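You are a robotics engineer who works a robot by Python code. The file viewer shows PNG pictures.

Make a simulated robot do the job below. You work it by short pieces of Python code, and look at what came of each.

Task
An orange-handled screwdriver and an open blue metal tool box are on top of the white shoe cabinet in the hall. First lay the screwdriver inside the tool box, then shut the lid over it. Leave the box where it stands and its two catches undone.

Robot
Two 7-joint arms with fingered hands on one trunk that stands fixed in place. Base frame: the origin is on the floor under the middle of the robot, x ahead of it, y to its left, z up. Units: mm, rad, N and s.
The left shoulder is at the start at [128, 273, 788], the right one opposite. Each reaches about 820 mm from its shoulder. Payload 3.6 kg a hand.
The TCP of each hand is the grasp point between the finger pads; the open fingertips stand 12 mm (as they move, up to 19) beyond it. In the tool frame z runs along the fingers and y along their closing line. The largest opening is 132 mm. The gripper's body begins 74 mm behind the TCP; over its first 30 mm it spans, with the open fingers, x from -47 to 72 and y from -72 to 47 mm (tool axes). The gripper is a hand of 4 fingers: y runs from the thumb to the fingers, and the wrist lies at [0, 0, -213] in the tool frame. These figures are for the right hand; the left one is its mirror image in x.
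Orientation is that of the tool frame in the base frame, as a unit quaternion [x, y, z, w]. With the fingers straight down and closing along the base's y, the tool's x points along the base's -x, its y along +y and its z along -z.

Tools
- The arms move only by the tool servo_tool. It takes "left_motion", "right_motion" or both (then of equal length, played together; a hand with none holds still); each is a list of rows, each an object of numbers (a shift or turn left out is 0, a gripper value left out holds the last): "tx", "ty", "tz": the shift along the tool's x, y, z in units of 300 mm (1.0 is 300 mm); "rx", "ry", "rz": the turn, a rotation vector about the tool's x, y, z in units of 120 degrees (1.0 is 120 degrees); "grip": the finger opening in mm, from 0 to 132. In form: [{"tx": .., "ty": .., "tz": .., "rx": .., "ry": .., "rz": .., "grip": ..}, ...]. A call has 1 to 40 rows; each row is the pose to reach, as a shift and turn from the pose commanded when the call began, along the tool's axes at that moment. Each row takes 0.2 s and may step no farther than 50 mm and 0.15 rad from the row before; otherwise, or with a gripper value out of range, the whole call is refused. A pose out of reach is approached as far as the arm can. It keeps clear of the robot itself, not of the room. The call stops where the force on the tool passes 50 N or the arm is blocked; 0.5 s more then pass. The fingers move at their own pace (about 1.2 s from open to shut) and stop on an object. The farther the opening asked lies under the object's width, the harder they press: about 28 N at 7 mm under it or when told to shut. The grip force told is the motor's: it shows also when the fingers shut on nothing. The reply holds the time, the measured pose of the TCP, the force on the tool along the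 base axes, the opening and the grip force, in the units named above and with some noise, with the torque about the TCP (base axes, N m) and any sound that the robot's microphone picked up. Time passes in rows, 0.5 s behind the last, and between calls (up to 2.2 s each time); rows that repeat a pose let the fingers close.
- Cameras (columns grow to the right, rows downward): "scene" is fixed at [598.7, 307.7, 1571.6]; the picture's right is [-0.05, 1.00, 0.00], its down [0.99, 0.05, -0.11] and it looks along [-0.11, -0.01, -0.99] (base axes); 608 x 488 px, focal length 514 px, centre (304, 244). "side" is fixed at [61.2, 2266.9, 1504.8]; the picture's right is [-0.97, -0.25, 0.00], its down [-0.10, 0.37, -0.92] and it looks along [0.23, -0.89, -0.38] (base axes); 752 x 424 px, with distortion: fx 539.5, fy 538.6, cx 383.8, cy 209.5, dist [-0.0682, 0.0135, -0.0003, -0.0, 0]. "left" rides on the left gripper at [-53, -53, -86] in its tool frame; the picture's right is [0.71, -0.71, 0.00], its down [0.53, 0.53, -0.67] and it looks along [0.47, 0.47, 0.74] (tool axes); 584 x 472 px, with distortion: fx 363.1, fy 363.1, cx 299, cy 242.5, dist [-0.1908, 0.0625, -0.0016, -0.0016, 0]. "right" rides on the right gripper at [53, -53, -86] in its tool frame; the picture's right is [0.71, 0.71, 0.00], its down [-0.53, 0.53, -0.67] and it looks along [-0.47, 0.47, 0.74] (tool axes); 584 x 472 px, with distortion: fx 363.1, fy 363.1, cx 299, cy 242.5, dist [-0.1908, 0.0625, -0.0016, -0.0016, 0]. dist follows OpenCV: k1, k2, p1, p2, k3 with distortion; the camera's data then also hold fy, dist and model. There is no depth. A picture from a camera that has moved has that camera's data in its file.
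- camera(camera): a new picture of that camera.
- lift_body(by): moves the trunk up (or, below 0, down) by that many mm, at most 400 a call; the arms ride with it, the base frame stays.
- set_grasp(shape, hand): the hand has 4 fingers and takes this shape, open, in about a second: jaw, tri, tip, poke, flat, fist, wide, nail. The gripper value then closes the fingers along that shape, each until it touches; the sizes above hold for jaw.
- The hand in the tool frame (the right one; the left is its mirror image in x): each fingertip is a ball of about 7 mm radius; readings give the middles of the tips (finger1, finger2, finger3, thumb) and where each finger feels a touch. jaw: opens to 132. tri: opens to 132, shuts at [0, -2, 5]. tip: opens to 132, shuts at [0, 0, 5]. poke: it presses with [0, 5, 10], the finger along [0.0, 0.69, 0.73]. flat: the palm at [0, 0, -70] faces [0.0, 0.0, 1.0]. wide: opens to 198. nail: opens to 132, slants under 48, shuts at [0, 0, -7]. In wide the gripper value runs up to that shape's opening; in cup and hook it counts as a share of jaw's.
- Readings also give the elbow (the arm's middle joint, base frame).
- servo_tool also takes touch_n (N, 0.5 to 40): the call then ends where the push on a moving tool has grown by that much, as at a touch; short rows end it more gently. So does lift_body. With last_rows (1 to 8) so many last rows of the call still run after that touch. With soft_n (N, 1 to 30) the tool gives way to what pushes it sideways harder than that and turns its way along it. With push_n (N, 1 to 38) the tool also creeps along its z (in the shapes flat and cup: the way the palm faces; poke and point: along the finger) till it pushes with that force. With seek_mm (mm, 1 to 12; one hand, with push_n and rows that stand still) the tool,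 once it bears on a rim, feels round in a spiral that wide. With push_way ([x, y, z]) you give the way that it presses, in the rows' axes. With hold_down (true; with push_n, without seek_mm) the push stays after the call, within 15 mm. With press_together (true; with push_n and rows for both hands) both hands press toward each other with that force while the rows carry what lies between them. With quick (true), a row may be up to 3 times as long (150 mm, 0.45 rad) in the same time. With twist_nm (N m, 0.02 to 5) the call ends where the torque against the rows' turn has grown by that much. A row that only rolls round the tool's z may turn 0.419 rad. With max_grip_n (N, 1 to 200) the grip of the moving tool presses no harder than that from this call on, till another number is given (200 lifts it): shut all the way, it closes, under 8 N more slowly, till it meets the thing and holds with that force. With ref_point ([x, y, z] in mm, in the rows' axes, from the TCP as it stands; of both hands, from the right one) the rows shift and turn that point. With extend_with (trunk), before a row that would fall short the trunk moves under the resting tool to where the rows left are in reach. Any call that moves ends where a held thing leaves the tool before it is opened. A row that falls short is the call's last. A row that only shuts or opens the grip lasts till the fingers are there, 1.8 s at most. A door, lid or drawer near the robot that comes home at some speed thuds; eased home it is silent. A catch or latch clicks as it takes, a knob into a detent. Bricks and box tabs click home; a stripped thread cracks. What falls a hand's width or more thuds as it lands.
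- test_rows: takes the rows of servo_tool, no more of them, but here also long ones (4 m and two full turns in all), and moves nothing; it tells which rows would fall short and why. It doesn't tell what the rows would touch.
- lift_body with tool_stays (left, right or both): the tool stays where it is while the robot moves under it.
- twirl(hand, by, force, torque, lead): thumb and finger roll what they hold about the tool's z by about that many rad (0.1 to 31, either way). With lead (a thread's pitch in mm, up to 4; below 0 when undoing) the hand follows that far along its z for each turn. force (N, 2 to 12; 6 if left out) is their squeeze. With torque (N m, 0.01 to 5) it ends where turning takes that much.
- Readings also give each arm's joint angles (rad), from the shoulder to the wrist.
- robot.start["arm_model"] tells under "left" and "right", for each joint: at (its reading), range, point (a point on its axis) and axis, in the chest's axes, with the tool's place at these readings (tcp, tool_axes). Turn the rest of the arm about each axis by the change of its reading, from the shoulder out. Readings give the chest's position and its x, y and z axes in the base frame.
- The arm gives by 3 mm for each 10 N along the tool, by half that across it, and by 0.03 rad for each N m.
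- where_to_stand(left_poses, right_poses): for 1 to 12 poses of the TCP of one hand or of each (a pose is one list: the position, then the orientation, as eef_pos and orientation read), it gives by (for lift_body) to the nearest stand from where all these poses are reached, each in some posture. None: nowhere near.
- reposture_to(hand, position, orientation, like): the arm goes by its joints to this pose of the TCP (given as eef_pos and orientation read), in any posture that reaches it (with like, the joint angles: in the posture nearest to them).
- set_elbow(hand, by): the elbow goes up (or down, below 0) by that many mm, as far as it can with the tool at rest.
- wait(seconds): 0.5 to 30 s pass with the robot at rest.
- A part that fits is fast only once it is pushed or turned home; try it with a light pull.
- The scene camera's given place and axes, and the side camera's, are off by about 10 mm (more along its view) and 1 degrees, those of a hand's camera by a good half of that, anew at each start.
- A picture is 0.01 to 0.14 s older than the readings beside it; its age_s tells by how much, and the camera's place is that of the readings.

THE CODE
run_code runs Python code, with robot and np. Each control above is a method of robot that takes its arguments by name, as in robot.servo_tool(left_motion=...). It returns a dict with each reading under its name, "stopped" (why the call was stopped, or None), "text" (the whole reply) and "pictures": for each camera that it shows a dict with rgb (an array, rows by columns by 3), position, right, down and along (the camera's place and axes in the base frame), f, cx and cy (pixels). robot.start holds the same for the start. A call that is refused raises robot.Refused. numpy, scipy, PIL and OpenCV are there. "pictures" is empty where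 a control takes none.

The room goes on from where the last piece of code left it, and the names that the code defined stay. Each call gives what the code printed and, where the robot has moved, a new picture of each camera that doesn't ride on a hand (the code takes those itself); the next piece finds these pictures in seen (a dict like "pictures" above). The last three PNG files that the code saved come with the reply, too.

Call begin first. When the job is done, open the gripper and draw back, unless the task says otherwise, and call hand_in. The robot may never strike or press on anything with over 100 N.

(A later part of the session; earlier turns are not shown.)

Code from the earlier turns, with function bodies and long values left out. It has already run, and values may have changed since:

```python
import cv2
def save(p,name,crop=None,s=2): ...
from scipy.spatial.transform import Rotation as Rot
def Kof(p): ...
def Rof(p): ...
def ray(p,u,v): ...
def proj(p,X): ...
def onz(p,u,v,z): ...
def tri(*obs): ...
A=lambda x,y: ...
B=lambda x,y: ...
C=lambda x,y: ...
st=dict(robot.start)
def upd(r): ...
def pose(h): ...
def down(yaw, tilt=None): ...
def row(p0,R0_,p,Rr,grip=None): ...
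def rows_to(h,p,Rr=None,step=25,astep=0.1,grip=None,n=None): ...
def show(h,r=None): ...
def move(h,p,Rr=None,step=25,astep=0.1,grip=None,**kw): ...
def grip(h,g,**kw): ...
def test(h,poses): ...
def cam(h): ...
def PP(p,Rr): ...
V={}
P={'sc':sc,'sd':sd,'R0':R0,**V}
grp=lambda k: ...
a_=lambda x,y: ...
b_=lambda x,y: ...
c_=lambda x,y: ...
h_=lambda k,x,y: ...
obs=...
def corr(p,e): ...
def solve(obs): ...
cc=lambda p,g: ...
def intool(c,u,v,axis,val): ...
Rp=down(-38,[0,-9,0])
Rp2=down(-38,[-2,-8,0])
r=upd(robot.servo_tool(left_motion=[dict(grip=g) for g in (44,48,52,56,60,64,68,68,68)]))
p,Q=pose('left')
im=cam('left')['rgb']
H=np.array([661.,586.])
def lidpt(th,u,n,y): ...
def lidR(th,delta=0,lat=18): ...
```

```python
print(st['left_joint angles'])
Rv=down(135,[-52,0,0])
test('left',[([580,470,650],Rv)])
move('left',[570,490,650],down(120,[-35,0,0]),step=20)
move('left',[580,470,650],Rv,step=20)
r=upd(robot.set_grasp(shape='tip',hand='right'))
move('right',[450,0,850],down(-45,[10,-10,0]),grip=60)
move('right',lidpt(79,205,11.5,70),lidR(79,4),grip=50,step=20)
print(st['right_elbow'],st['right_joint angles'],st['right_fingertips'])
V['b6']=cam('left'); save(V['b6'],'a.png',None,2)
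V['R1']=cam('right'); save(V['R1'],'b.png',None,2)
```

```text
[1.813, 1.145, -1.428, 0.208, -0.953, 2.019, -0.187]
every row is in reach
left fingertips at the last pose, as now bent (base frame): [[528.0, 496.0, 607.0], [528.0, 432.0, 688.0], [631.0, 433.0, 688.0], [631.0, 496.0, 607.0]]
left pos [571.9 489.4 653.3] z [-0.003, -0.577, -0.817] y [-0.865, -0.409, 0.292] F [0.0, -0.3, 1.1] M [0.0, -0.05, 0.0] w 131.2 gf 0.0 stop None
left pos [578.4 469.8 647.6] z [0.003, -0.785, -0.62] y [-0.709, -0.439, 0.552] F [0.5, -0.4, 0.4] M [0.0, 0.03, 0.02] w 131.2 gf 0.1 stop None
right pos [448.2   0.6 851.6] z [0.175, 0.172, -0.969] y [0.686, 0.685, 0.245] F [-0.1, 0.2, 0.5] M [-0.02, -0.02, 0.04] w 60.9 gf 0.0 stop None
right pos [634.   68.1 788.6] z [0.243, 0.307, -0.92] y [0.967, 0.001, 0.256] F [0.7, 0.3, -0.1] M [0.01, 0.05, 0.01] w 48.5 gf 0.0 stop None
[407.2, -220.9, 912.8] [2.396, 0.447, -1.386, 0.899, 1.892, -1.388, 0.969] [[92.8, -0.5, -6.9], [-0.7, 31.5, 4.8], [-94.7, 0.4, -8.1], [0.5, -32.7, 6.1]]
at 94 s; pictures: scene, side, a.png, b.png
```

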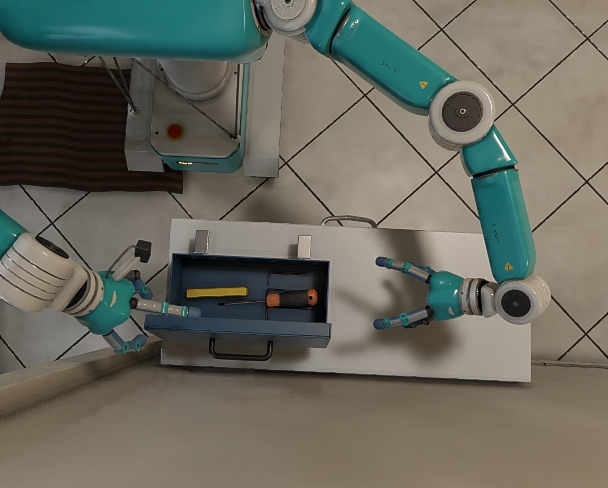

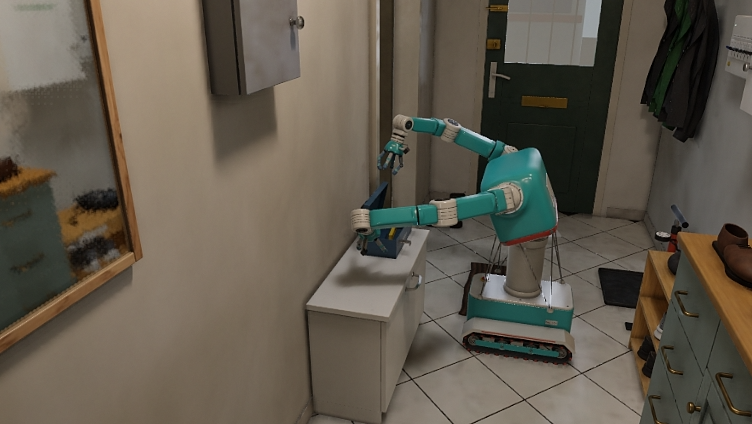

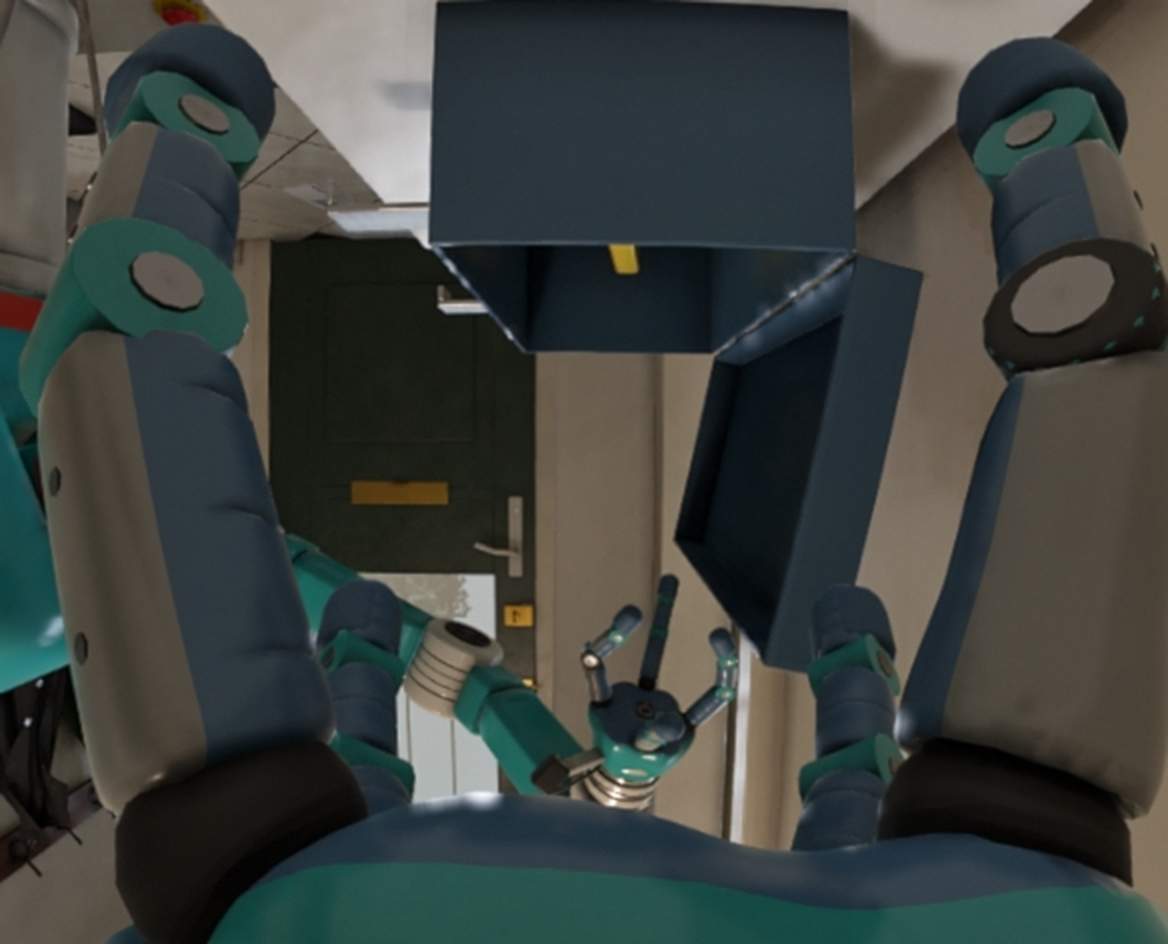

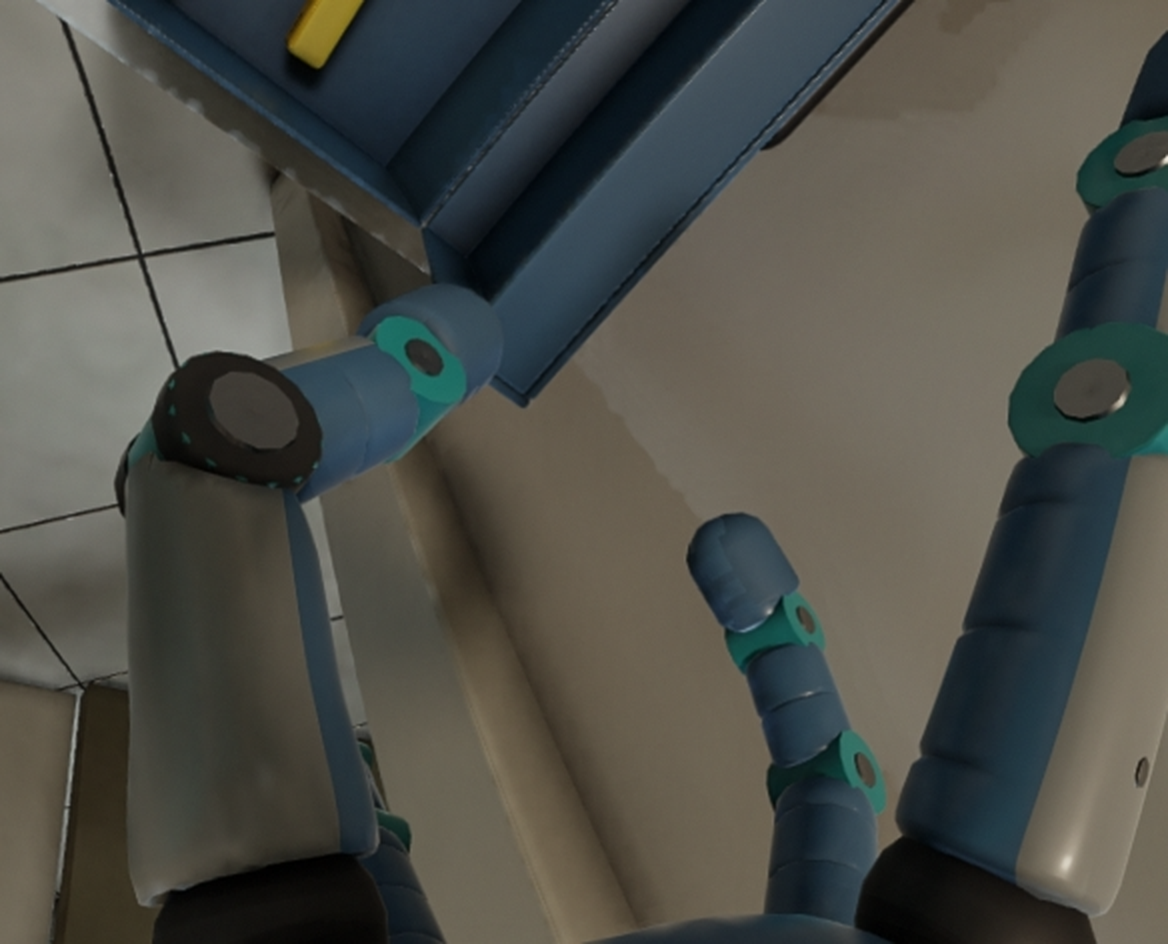

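```python
P.update(b6=V['b6'],R1=V['R1'])
for n_,o in dict(FLtop=h_('b6',430,244),BLtop=h_('b6',857,251),FLbot=h_('b6',437,1),BLbot=h_('b6',848,10),FRtop=h_('b6',525,352),BRtop=h_('b6',713,353),lidrimR=h_('b6',675,540),lidrimL=h_('b6',763,665),lidbackL=h_('b6',922,272)).items(): obs[n_].append(o)
obs['lidtopR'].append(h_('R1',525,406)); obs['BRtop'].append(h_('R1',423,226)); obs['ruleRB'].append(h_('R1',318,69))
E,X=solve(obs)
move('right',lidpt(79,160,11.5,85),lidR(79,4),step=10,touch_n=3)
move('right',lidpt(79,133,11.5,90),lidR(79,4),step=4,touch_n=2)
print(st['right_fingertips'])
save(cam('left'),'a.png',(250,130,480,400),4)
save(cam('right'),'b.png',None,1.5)
```

```text
sc [-5.7 -2.5 14. ] [-0.   0.4 -0. ]
sd [-0.5  4.9 -5.7] [ 0.9 -0.5 -0.2]
left [-1.5  6.3 -2.3] [-0.1 -0.1 -0.7]
right [-2.2 -3.8 -2.9] [-1.  -0.2  0.6]
FLtop [521.1 352.7 584.3] [0.3 0.5 1.1 1.3 1.2 0.7 0.6 1.  0.7]
BLtop [660.1 352.9 584.4] [0.4 2.4 0.2 0.5 0.2 1. ]
FLbot [520.9 353.3 500.6] [0.3 0.4 0.4 0.5]
BLbot [659.7 353.3 500.5] [0.2 0.3 0.2 0.5]
FRtop [521.5  55.8 585.3] [0.7 0.2 0.8 0.6 0.3]
BRtop [659.6  56.2 584.5] [0.7 0.2 0.6 0.4 0.5]
lidrimR [632.7  55.4 721.7] [0.9 0.6 0.7 1.  0.4]
lidtopR [654.4  55.5 725.3] [0.2 0.1 0.3 0.2]
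lidrimL [632.6 352.6 722.1] [0.6 0.2 1.1 0.8]
lidtopL [654.8 352.8 725.6] [0.2 0.1 0.5]
lidbackL [683.5 353.1 590.8] [0.5 0.3 0.6 0.4]
catchLo [472.  317.1 558.8] [0.2 0.3 0.5 0.5 0.3]
catchLi [516.3 317.6 559.2] [0.7 0.7 0.3 1.1 0.2]
catchRo [471.6 116.8 557.9] [0.2 0.5 0.2]
k1l [546.2 314.  504.2] [0.2 0.1 0.1]
k2l [579.9 319.3 505.6] [0.4 0.5 0.3 0.2]
k3l [614.2 324.6 506. ] [0.4 0.7 0.2 0.4 0.5]
k3s [639.3 233.9 505.5] [0.2 0.2 0.3]
k2s [604.6 234.5 504.4] [0.7 0.9 0.1 0.2]
k1s [570.5 233.8 504.4] [0.4 0.2]
ruleLB [593.4 194.7 526.9] [0.6 0.1 1. ]
ruleLF [578.9 192.4 530. ] [0.9 0.6]
ruleRB [603.2  75.9 528.1] [0.4 0.4 0.9]
cabFL [441.6 774.7 497.1] [1.1 0.3 0.3]
cabBL [740.3 775.2 498.1] [0.1 0.2 0.3]
cabFR [442.5  26.4 496.7] [0.1 0.1 0.2]
hole [461.3 645.7 531.3] [1.3 0.9 0.1 0.4]
tip [643.4 698.2 503.9] [0.5 0.1 0.1]
right pos [640.2  86.2 747.2] z [0.244, 0.309, -0.919] y [0.966, 0.003, 0.257] F [-0.7, 0.6, 0.4] M [-0.03, 0.01, -0.01] w 48.5 gf 0.2 stop None
right pos [649.1  89.7 718.7] z [0.243, 0.308, -0.92] y [0.967, 0.004, 0.256] F [0.4, 1.3, -0.3] M [0.0, 0.0, -0.02] w 48.5 gf 0.1 stop None
[[92.8, -0.5, -6.9], [-0.7, 31.5, 4.8], [-94.7, 0.4, -8.1], [0.5, -32.7, 6.1]]
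at 98 s; pictures: scene, side, a.png, b.png
```

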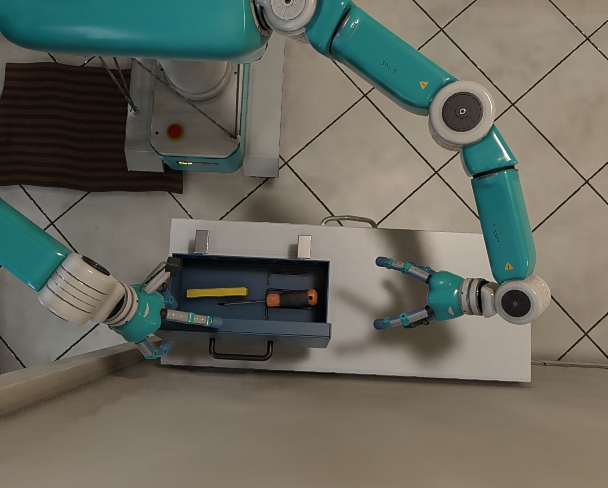

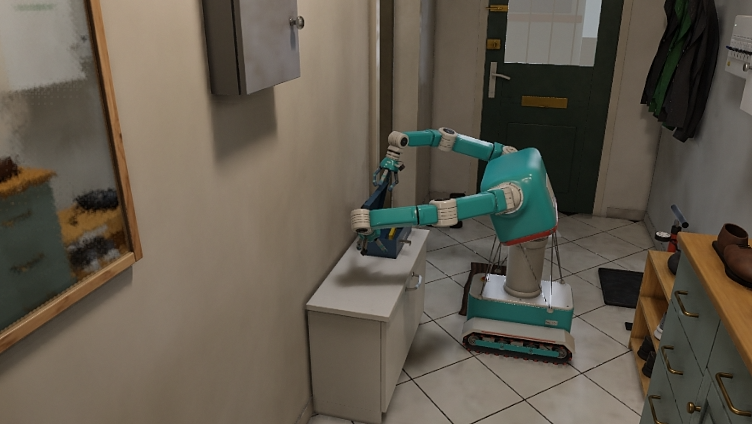

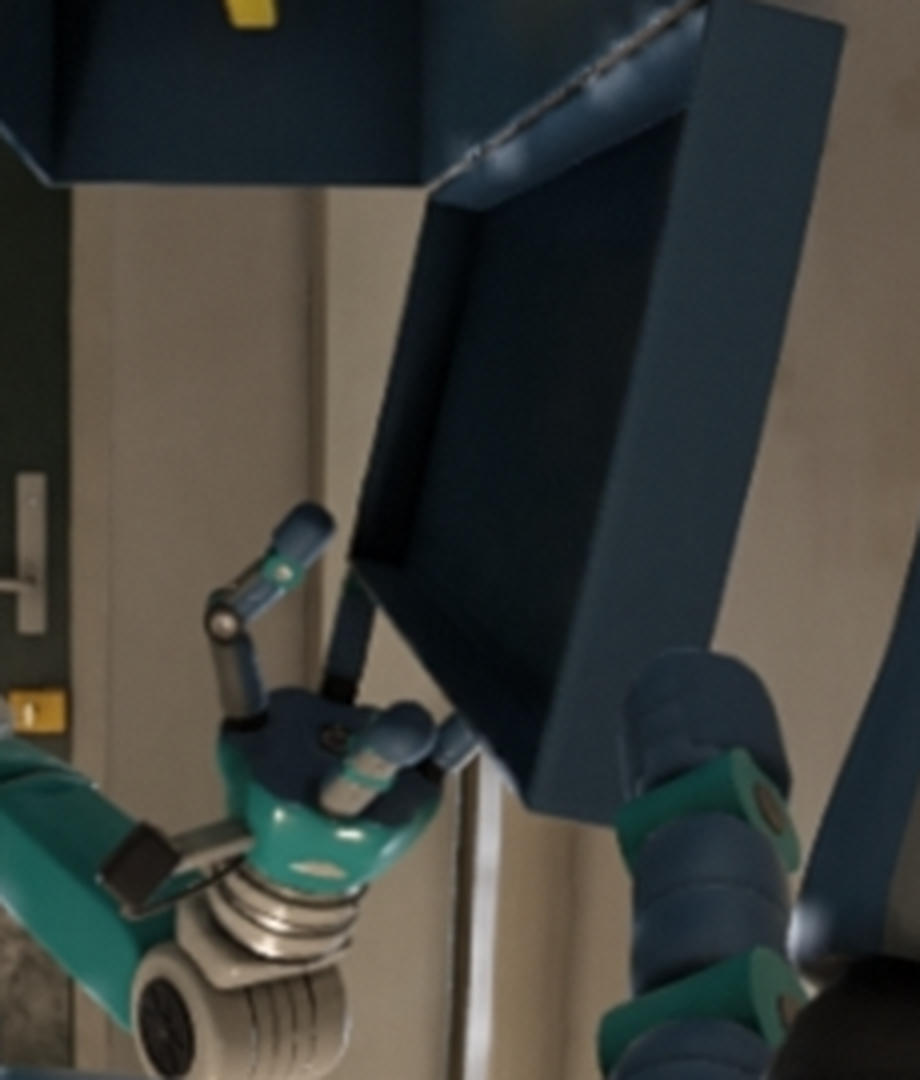

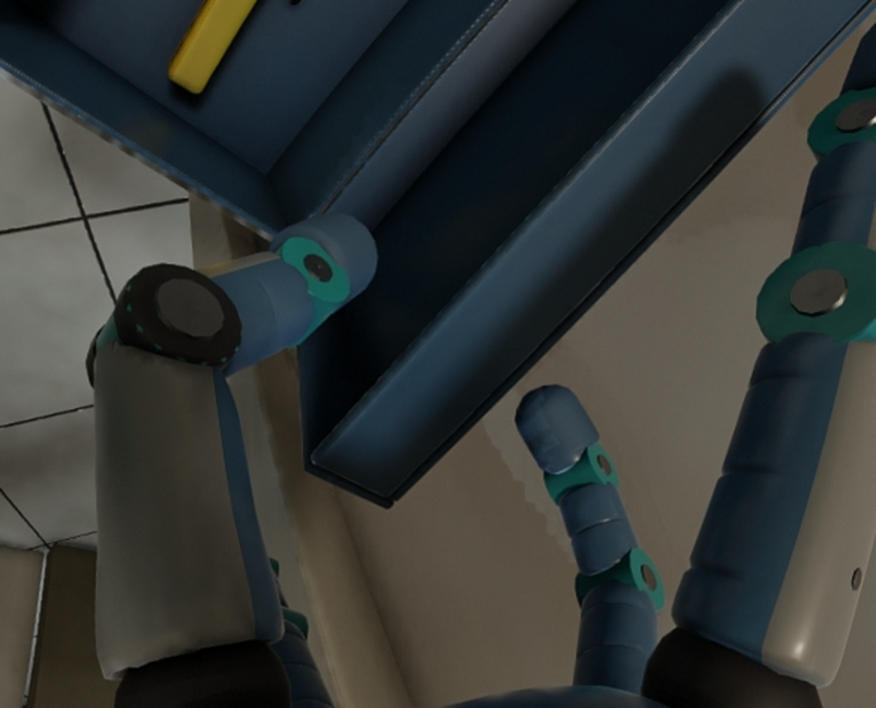

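```python
H=np.array([660.5,585.5])
def arc(h,ths,fp,fR,**kw):
    p0,Q=pose(h)
    rows=[row(p0,Q,fp(t),fR(t)) for t in ths]
    r=upd(robot.servo_tool(**{h+'_motion':rows},**kw)); show(h,r); return r
def lidangle(p,u,v,y):
    c=cc(p,'left'); o,r=ray(c,u,v); W=o+r*(y-o[1])/r[1]
    return W, np.degrees(np.arctan2(W[2]-H[1],H[0]-W[0]))
move('right',lidpt(78.5,131,11.5,90),lidR(79,4),step=3)
grip('right',36)
for a,b in((78,70),(70,60)):
    r=arc('right',list(np.linspace(a,b,9))+[b]*4,lambda t:lidpt(t,131,11.5,90),lambda t:lidR(t,4),touch_n=6)
    print(st.get('right_mean force'),st['right_fingertips'])
    if r['stopped']: break
V['b7']=cam('left'); save(V['b7'],'a.png',(200,100,480,400),3.5)
save(cam('right'),'b.png',None,1.5)
```

```text
right pos [644.   90.9 715.1] z [0.253, 0.316, -0.914] y [0.964, -0.008, 0.264] F [0.0, 0.0, -0.3] M [0.0, 0.02, 0.03] w 48.5 gf 0.0 stop None
right pos [646.2  90.2 714.1] z [0.253, 0.316, -0.914] y [0.964, -0.008, 0.264] F [-0.5, -0.1, 0.3] M [-0.01, 0.03, -0.01] w 35.9 gf 0.0 stop None
right pos [626.6  90.  713.6] z [0.387, 0.306, -0.87] y [0.914, 0.001, 0.406] F [2.3, 0.7, 0.0] M [-0.03, -0.02, 0.05] w 36.0 gf 0.1 stop None
    right_touch: [-, [-0.3, 18.4, 3.9], -, -]
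[2.34, 0.67, 0.32] [[95.1, 0.2, -8.5], [0.5, 24.3, 5.2], [-93.1, -0.2, -6.6], [0.6, -25.0, 4.6]]
right pos [604.5  89.2 705.1] z [0.529, 0.309, -0.79] y [0.831, -0.002, 0.556] F [0.9, 0.0, 1.2] M [0.01, -0.04, 0.01] w 35.4 gf 0.1 stop None
    right_touch: [-, [0.2, 18.7, 4.1], -, -]
[1.86, 0.02, 0.68] [[95.1, 0.2, -8.5], [0.5, 24.3, 5.2], [-93.1, -0.2, -6.6], [0.6, -25.0, 4.6]]
at 108 s; pictures: scene, side, a.png, b.png
```

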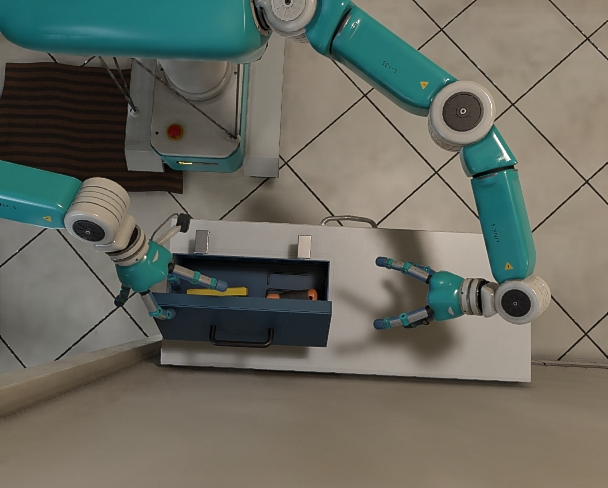

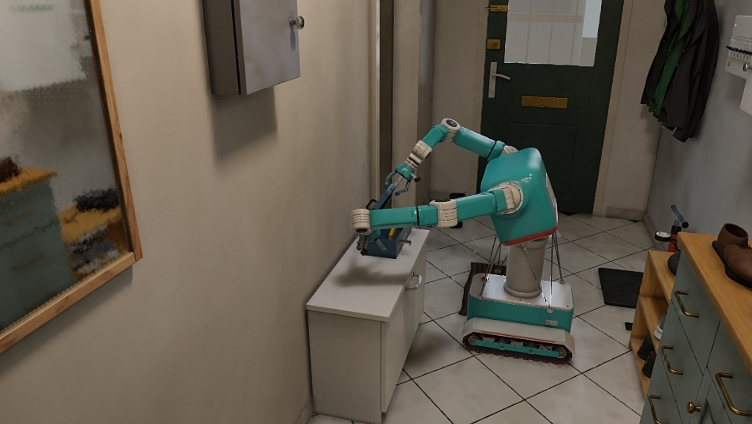

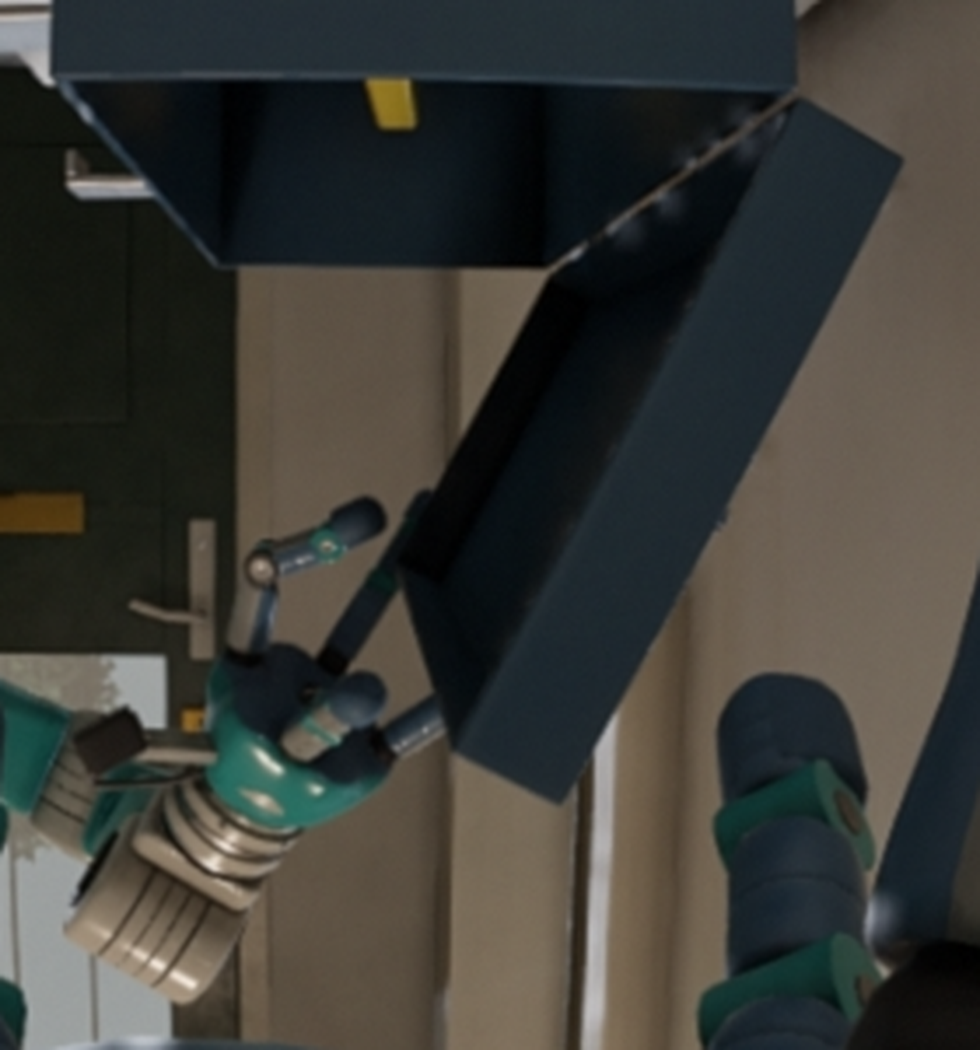

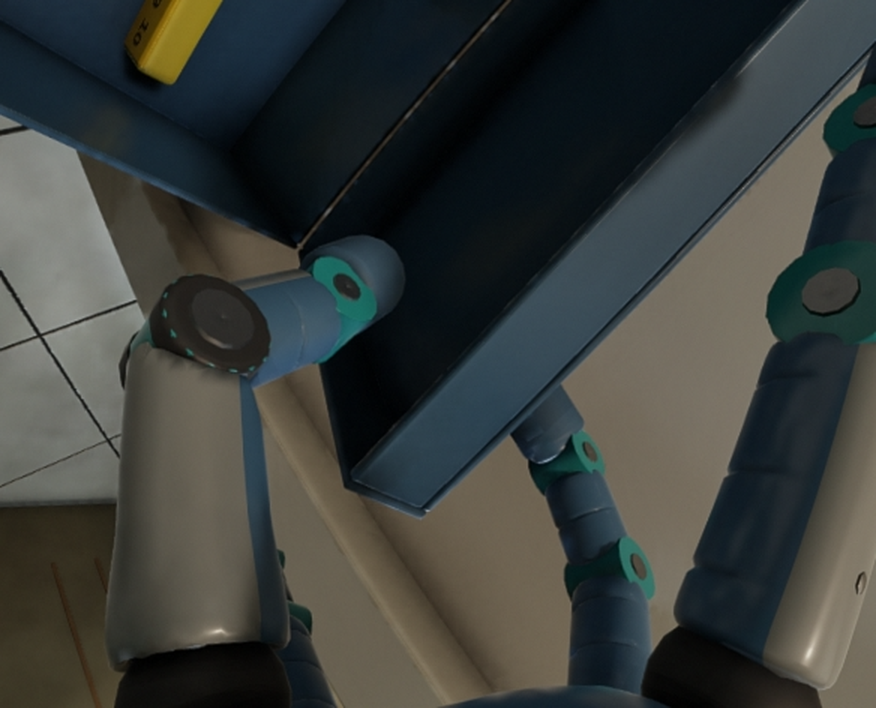

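```python
dl=lambda t:np.interp(t,[20,60],[-4,4])
test('right',[(lidpt(t,131,11.5,90),lidR(t,dl(t))) for t in (50,40,30,20)])
for a,b in((60,48),(48,36),(36,26)):
    r=arc('right',list(np.linspace(a,b,11))+[b]*5,lambda t:lidpt(t,131,11.5,90),lambda t:lidR(t,dl(t)),touch_n=6)
    print(st.get('right_mean force'),st['right_elbow'],st['right_joint angles'])
    if r['stopped']: break
V['b8']=cam('left'); save(V['b8'],'a.png',(130,60,480,330),3.2)
save(cam('right'),'b.png',None,1.5)
```

```text
every row is in reach
right fingertips at the last pose, as now bent (base frame): [[507.0, 178.0, 655.0], [555.0, 92.0, 660.0], [562.0, 0.0, 631.0], [535.0, 92.0, 615.0]]
right pos [580.6  90.6 691.6] z [0.656, 0.312, -0.688] y [0.723, 0.001, 0.69] F [1.6, 0.2, 0.3] M [-0.01, -0.01, -0.01] w 35.9 gf 0.2 stop None
    right_touch: [-, [-0.2, 19.3, 5.1], -, -]
[1.28, 0.59, 1.0] [415.8, -256.8, 906.2] [2.368, 0.559, -1.614, 1.733, 1.108, -1.068, 1.799]
right pos [560.4  90.7 669.4] z [0.762, 0.305, -0.572] y [0.6, 0.001, 0.8] F [0.8, -0.8, 0.9] M [-0.02, -0.04, -0.02] w 35.4 gf 0.1 stop None
    right_touch: [-, [0.4, 18.6, 5.1], -, -]
[0.47, -0.27, 0.98] [419.9, -242.7, 897.7] [2.367, 0.513, -1.688, 1.883, 0.833, -1.183, 2.044]
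right pos [548.6  90.4 651.8] z [0.834, 0.306, -0.459] y [0.482, -0.001, 0.876] F [-0.2, 0.5, 0.2] M [-0.01, -0.04, 0.01] w 36.3 gf 0.0 stop None
    right_touch: [-, [-0.2, 17.5, 5.1], -, -]
[0.65, 0.14, 0.57] [423.4, -228.4, 884.4] [2.334, 0.452, -1.74, 1.957, 0.627, -1.323, 2.171]
at 118 s; pictures: scene, side, a.png, b.png
```

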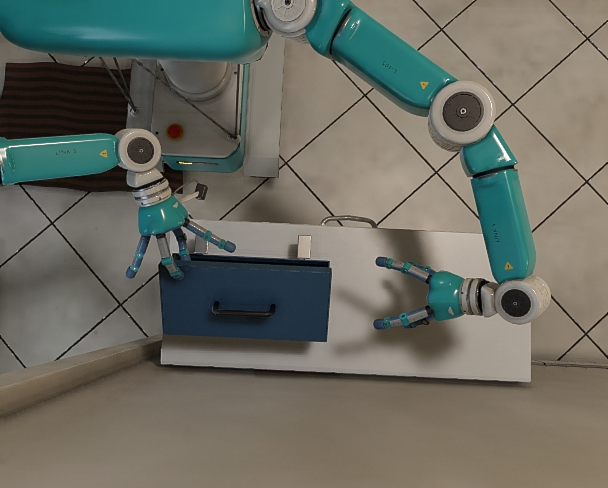

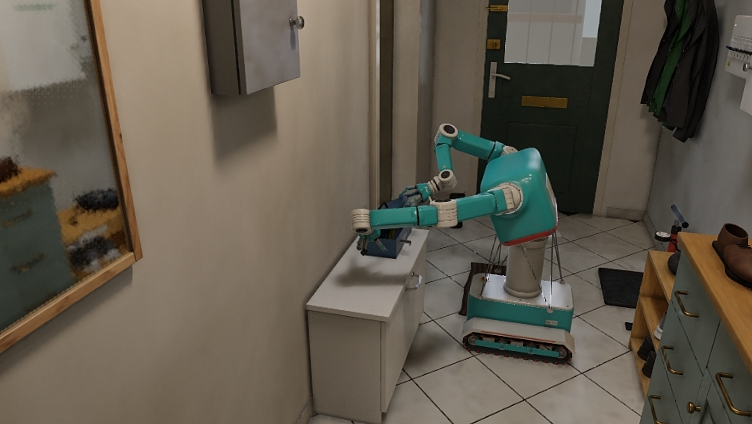

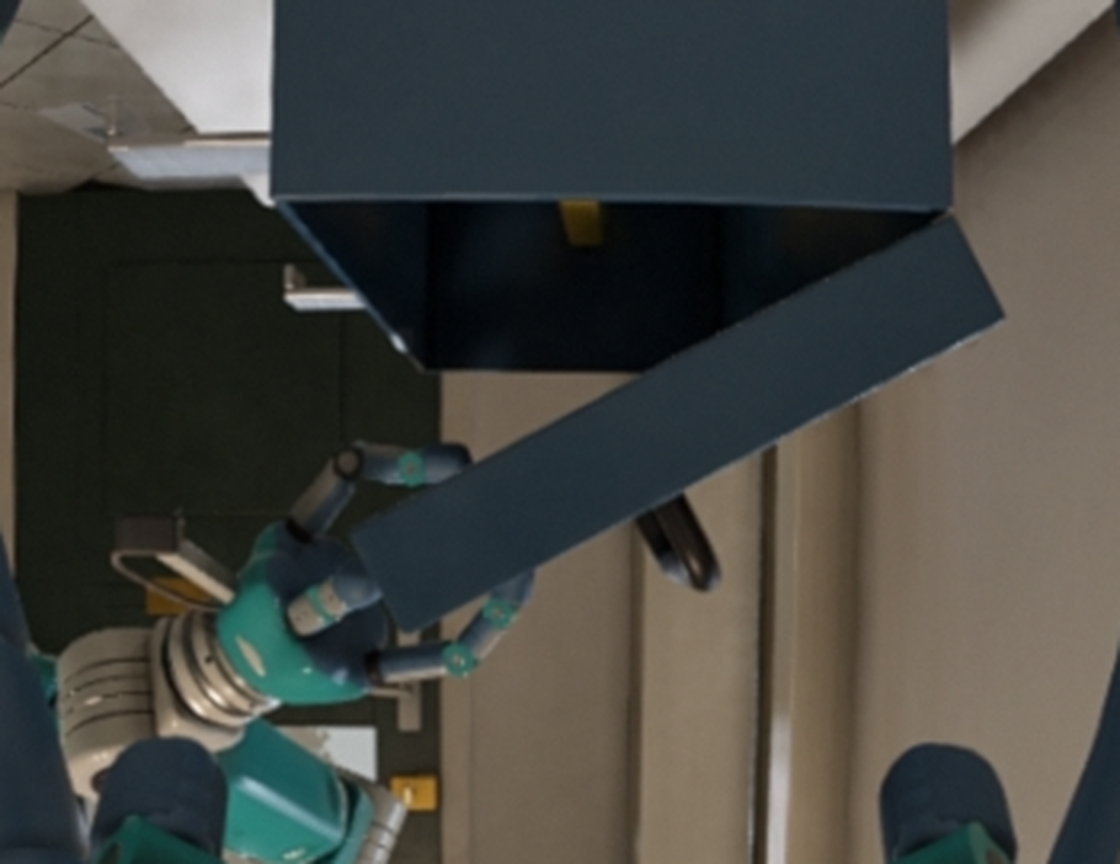

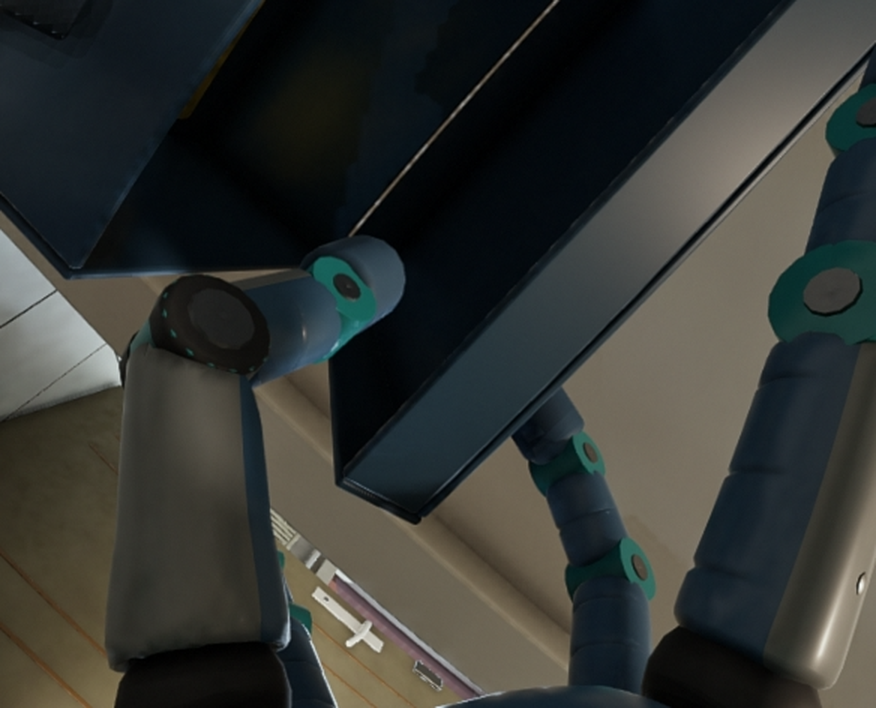

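```python
move('right',lidpt(26,131,15.5,90),lidR(26,dl(26)),step=2)
grip('right',42)
move('right',lidpt(26,175,15.5,86),lidR(26,dl(26)),step=5,touch_n=3)
save(cam('left'),'a.png',(130,60,480,330),2.5)
Rq=Rot.from_euler('y',-20,degrees=True)*down(-90,[8,0,0])
test('right',[([530,90,730],lidR(45)),(lidpt(28,118,75,115),Rq),(lidpt(28,118,36,115),Rq),(lidpt(0,118,34,115),Rq)])
move('right',[520,90,740],lidR(45),step=12)
r=upd(robot.set_grasp(shape='jaw',hand='right'))
grip('right',2)
move('right',lidpt(28,118,70,115),Rq,step=12)
print(st['right_fingertips'])
V['b9']=cam('left'); save(V['b9'],'b.png',(130,60,480,400),2.8)
```

```text
right pos [549.1  89.8 657.9] z [0.834, 0.307, -0.458] y [0.482, 0.0, 0.876] F [0.0, 0.5, -0.7] M [0.01, 0.01, 0.0] w 36.3 gf 0.1 stop None
right pos [550.3  87.5 659.2] z [0.831, 0.315, -0.459] y [0.482, 0.006, 0.876] F [0.5, -0.2, 0.1] M [0.01, 0.0, 0.0] w 41.9 gf 0.1 stop None
right pos [508.5  87.3 676. ] z [0.837, 0.306, -0.454] y [0.477, 0.0, 0.879] F [0.6, 0.6, 0.2] M [-0.01, -0.01, 0.02] w 42.2 gf 0.0 stop None
every row is in reach
right fingertips at the last pose, as now bent (base frame): [[536.0, 208.0, 639.0], [571.0, 116.0, 624.0], [545.0, 22.0, 612.0], [519.0, 116.0, 605.0]]
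right pos [520.6  88.8 740.7] z [0.671, 0.31, -0.673] y [0.709, -0.006, 0.705] F [1.2, -0.1, 0.3] M [-0.02, -0.01, -0.02] w 42.2 gf 0.2 stop None
right pos [519.4  90.3 740.8] z [0.671, 0.31, -0.673] y [0.709, -0.006, 0.705] F [0.5, -0.6, -0.7] M [0.01, -0.01, 0.02] w 0.0 gf 28.6 stop None
right pos [592.3 114.7 700.8] z [0.34, 0.137, -0.93] y [0.939, -0.003, 0.343] F [-1.0, 0.3, -0.4] M [-0.03, 0.0, -0.01] w 0.0 gf 28.0 stop None
[[6.2, 0.7, 6.2], [-0.6, 3.6, 5.5], [-6.0, -0.7, 5.6], [0.5, -4.3, 5.8]]
at 131 s; pictures: scene, side, a.png, b.png
```

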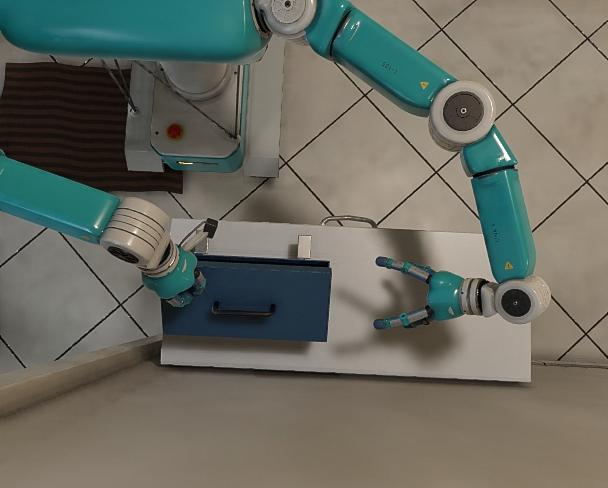

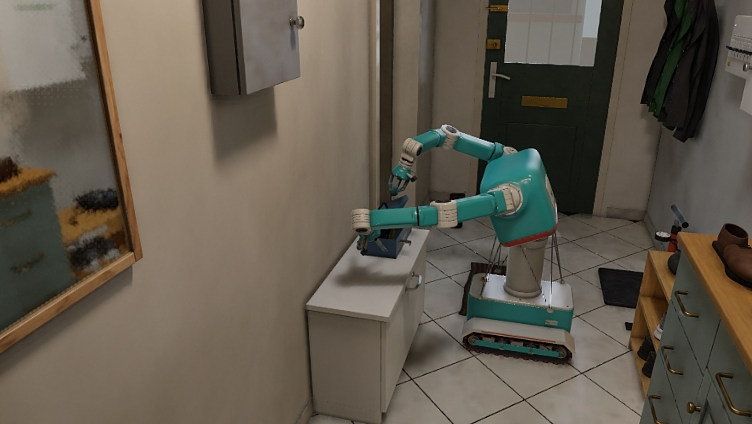

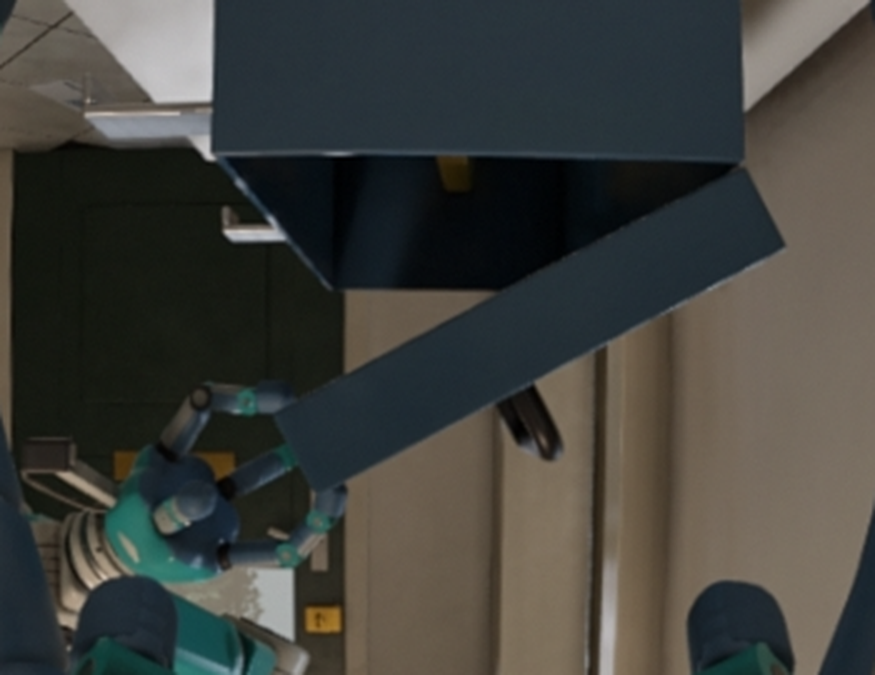

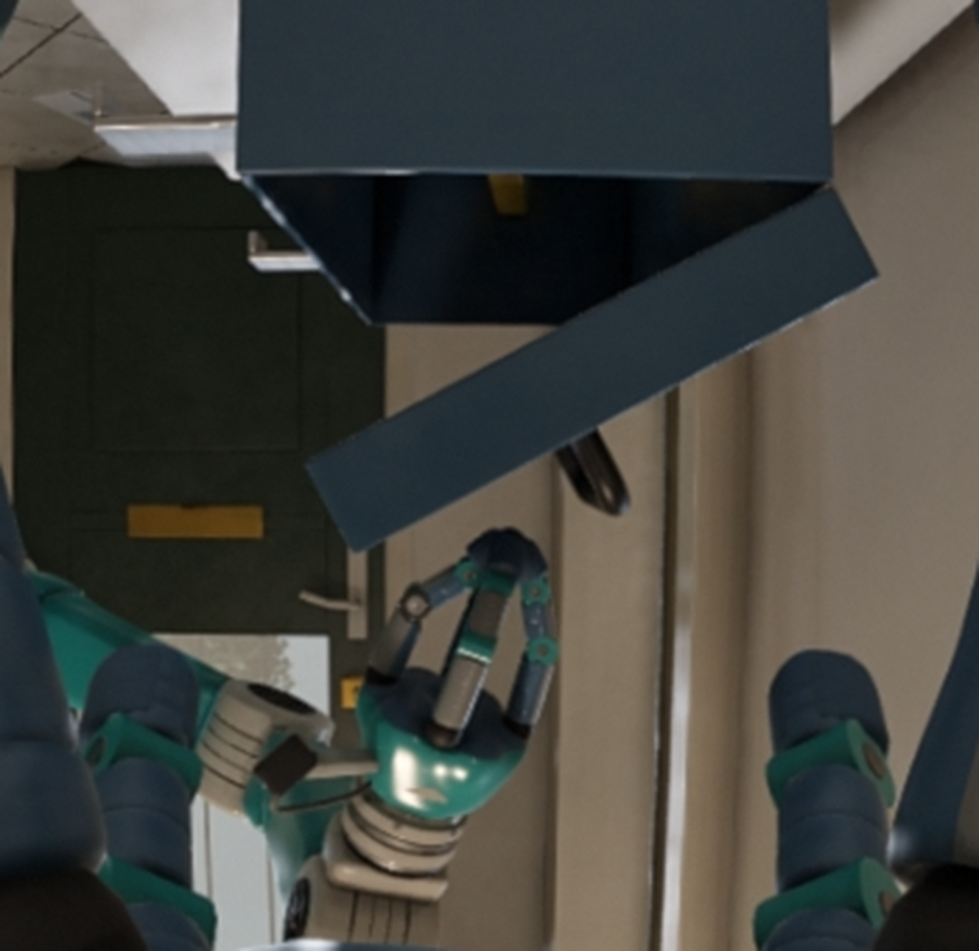

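```python
Rq2=lambda t:Rot.from_euler('y',-np.interp(t,[0,28],[22,12]),degrees=True)*down(-90,[8,0,0])
move('right',lidpt(28,122,44,115),Rq2(28),step=5,touch_n=3)
r=arc('right',list(np.linspace(27,7,21))+[7]*4,lambda t:lidpt(t,122,36,115),Rq2,touch_n=5)
print(st.get('right_mean force'))
save(cam('left'),'a.png',(130,60,480,330),2.5)
if not r['stopped']:
    r=arc('right',list(np.linspace(6.5,-4,26)),lambda t:lidpt(t,122,36,115),Rq2,touch_n=4)
    print(r['text'])
    r=upd(robot.wait(seconds=1)); show('right',r); print(st['right_mean force'])
save(cam('left'),'b.png',(130,60,480,330),2.5)
```

```text
right pos [571.5 114.6 682.7] z [0.211, 0.138, -0.968] y [0.977, 0.005, 0.213] F [-0.7, -0.6, 0.1] M [0.0, 0.02, 0.03] w 0.0 gf 28.3 stop None
right pos [542.7 115.3 636.1] z [0.325, 0.144, -0.935] y [0.945, -0.0, 0.329] F [-0.6, 0.4, -0.7] M [-0.02, -0.02, -0.01] w 0.0 gf 28.5 stop None
[-0.11, -0.04, -0.01]
right pos [539.  113.5 624.2] z [0.364, 0.138, -0.921] y [0.93, -0.0, 0.368] F [-0.3, 0.3, 2.0] M [-0.02, 0.01, -0.01] w 0.0 gf 28.4 stop stopped in row 17 (right hand): the force on the tool changed by as much as was asked; the commanded pose now lies on the row's line, as far along as the tool got
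    heard: thud
clock: 142.3
left_eef_pos: [578.1, 469.6, 647.4]
left_orientation: [0.831, -0.345, 0.169, 0.402]
left_wrist_force: [-0.4, -0.5, 0.6]
left_moment: [0.01, 0.01, -0.02]
left_gripper_width: 131.2
left_grasp_force: 0.1
left_shape: jaw
left_fingertips: [[-71.4, -0.2, 5.1], [0.0, 72.3, 5.1], [73.1, -0.3, 5.1], [0.2, -71.6, 5.3]]
left_joint angles: [1.637, 1.45, -1.344, 0.806, -0.473, 1.728, 0.553]
left_elbow: [307.8, 531.5, 798.7]
right_eef_pos: [539.0, 113.5, 624.2]
right_orientation: [0.684, 0.702, 0.18, 0.084]
right_wrist_force: [-0.3, 0.3, 2.0]
right_moment: [-0.02, 0.01, -0.01]
right_gripper_width: 0.0
right_grasp_force: 28.4
right_shape: jaw
right_fingertips: [[6.2, 0.7, 6.2], [-0.6, 3.6, 5.5], [-6.0, -0.7, 5.6], [0.3, -4.0, 4.5]]
right_joint angles: [2.309, 0.351, -1.557, 1.443, 1.527, -1.227, 1.609]
right_elbow: [419.7, -197.1, 870.3]
right joints allow a turn about the tool's z of: [1.396, -4.538]
trunk travel left (down, up): [-43.0, 632.0]
chest position: [86.0, -0.2, 765.7]
chest axes: [[0.9151, 0.0, -0.4032], [0.0, 1.0, -0.0001], [0.4032, 0.0001, 0.9151]]
heard: thud
stopped in row 17 (right hand): the force on the tool changed by as much as was asked; the commanded pose now lies on the row's line, as far along as the tool got
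right pos [539.4 113.5 624.2] z [0.372, 0.138, -0.918] y [0.927, -0.002, 0.375] F [-0.8, -0.2, 1.8] M [-0.04, 0.0, -0.01] w 0.0 gf 27.9 stop None
[-0.32, 0.26, 2.36]
at 143 s; pictures: scene, side, a.png, b.png
```

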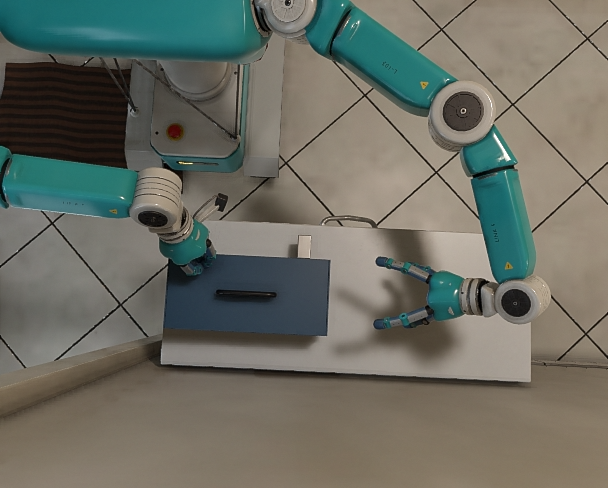

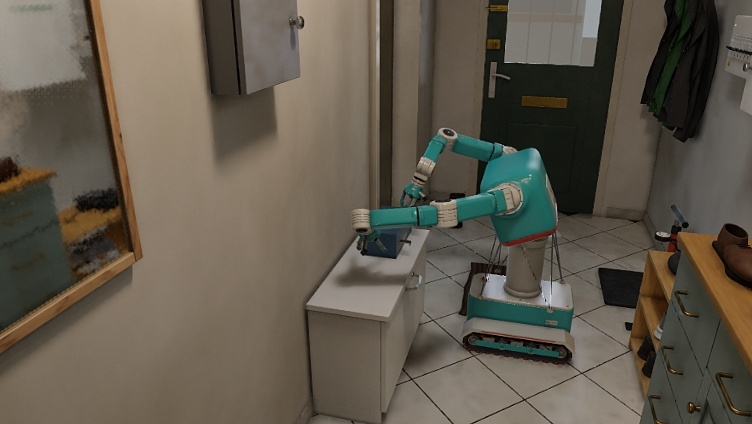

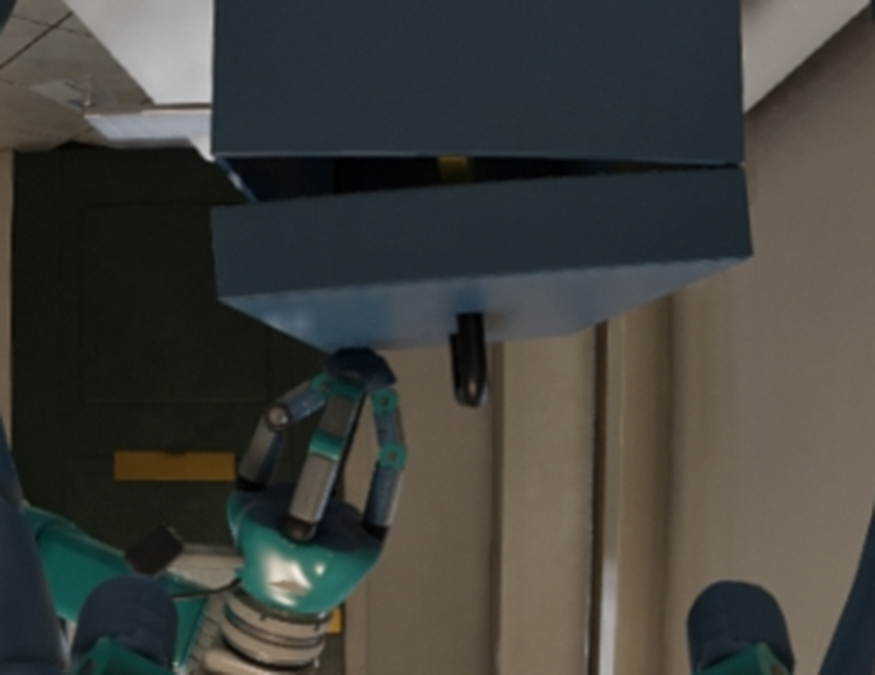

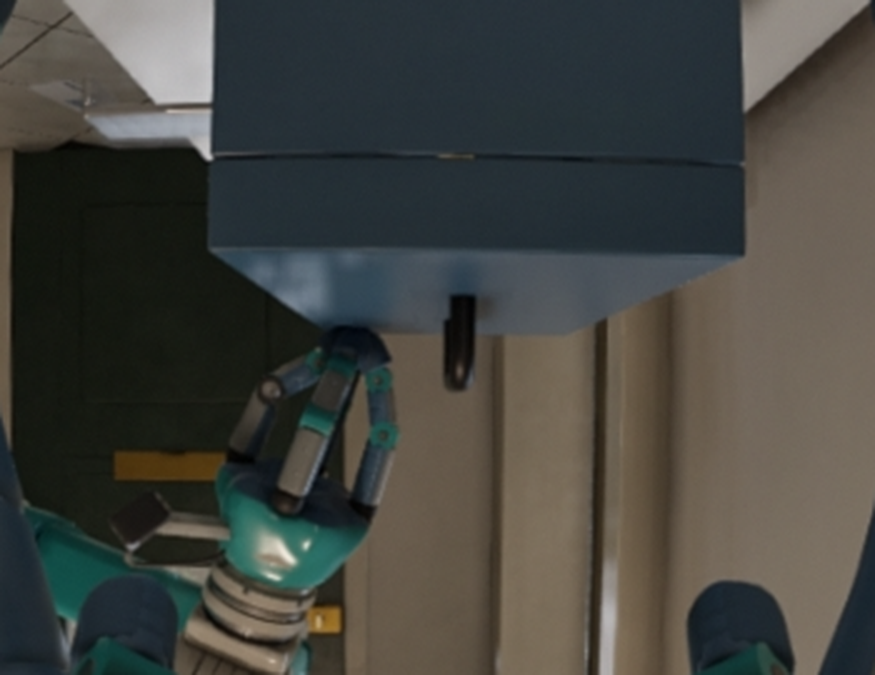

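```python
p,Q=pose('right')
move('right',p+[-5,0,60],Q,step=10)
move('right',[440,20,780],down(-30,[0,-10,0]),step=25)
grip('right',132)
move('right',[418,-5,860],down(0),step=25)
r=upd(robot.wait(seconds=2)); show('right',r)
fin=cam('left'); save(fin,'a.png',(130,0,480,250),2.8)
move('left',[520,500,680],down(70),step=25)
move('left',[370,450,720],down(0),step=25)
r=upd(robot.wait(seconds=2)); show('left',r)
s=cam('scene'); rr=cam('right')
im=cv2.resize(s['rgb'],None,fx=5,fy=5,interpolation=cv2.INTER_CUBIC)
for n_ in('catchLo','catchLi','catchRo'):
    cv2.circle(im,tuple(int(x) for x in proj(cc(s,'sc'),X[n_])[0]*5),6,(0,255,0),1)
for n_ in('FLtop','FRtop','BLtop','BRtop'):
    cv2.circle(im,tuple(int(x) for x in proj(cc(s,'sc'),X[n_]+[0,0,24])[0]*5),6,(255,0,0),1)
save(im,'b.png',(650,950,1800,1950),1)
save(rr,'c.png',(160,0,520,400),2.5)
```

```text
right pos [536.1 116.2 684.1] z [0.372, 0.138, -0.918] y [0.927, -0.002, 0.375] F [0.6, 0.4, -0.6] M [-0.02, -0.03, 0.01] w 0.0 gf 28.0 stop None
right pos [439.4  17.4 782. ] z [0.17, -0.004, -0.985] y [0.491, 0.867, 0.081] F [-0.1, -0.7, 0.3] M [0.01, 0.05, 0.0] w 0.0 gf 28.1 stop None
right pos [439.4  17.7 781.9] z [0.17, -0.004, -0.985] y [0.493, 0.866, 0.081] F [0.9, 1.5, 0.4] M [-0.04, -0.01, -0.01] w 131.2 gf 0.1 stop None
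right pos [419.1  -3.7 861.1] z [0.002, 0.006, -1.0] y [-0.006, 1.0, 0.006] F [-0.1, -0.4, -0.7] M [0.0, 0.01, 0.0] w 131.7 gf 0.2 stop None
right pos [419.4  -3.5 860.9] z [0.004, 0.006, -1.0] y [-0.002, 1.0, 0.006] F [0.6, -0.3, -0.3] M [0.0, 0.02, -0.02] w 131.7 gf 0.0 stop None
left pos [522.1 499.3 680. ] z [-0.004, -0.001, -1.0] y [-0.94, 0.341, 0.004] F [0.9, -0.1, 0.6] M [-0.03, 0.01, 0.0] w 131.2 gf 0.1 stop None
left pos [369.6 450.1 719.1] z [0.008, 0.006, -1.0] y [-0.0, 1.0, 0.006] F [-0.2, 0.6, -0.6] M [-0.01, -0.01, -0.01] w 131.2 gf 0.1 stop None
left pos [370. 450. 719.] z [0.006, 0.004, -1.0] y [-0.002, 1.0, 0.004] F [0.2, -0.4, 0.4] M [0.02, -0.02, -0.03] w 131.2 gf 0.1 stop None
at 161 s; pictures: scene, side, a.png, b.png, c.png
```

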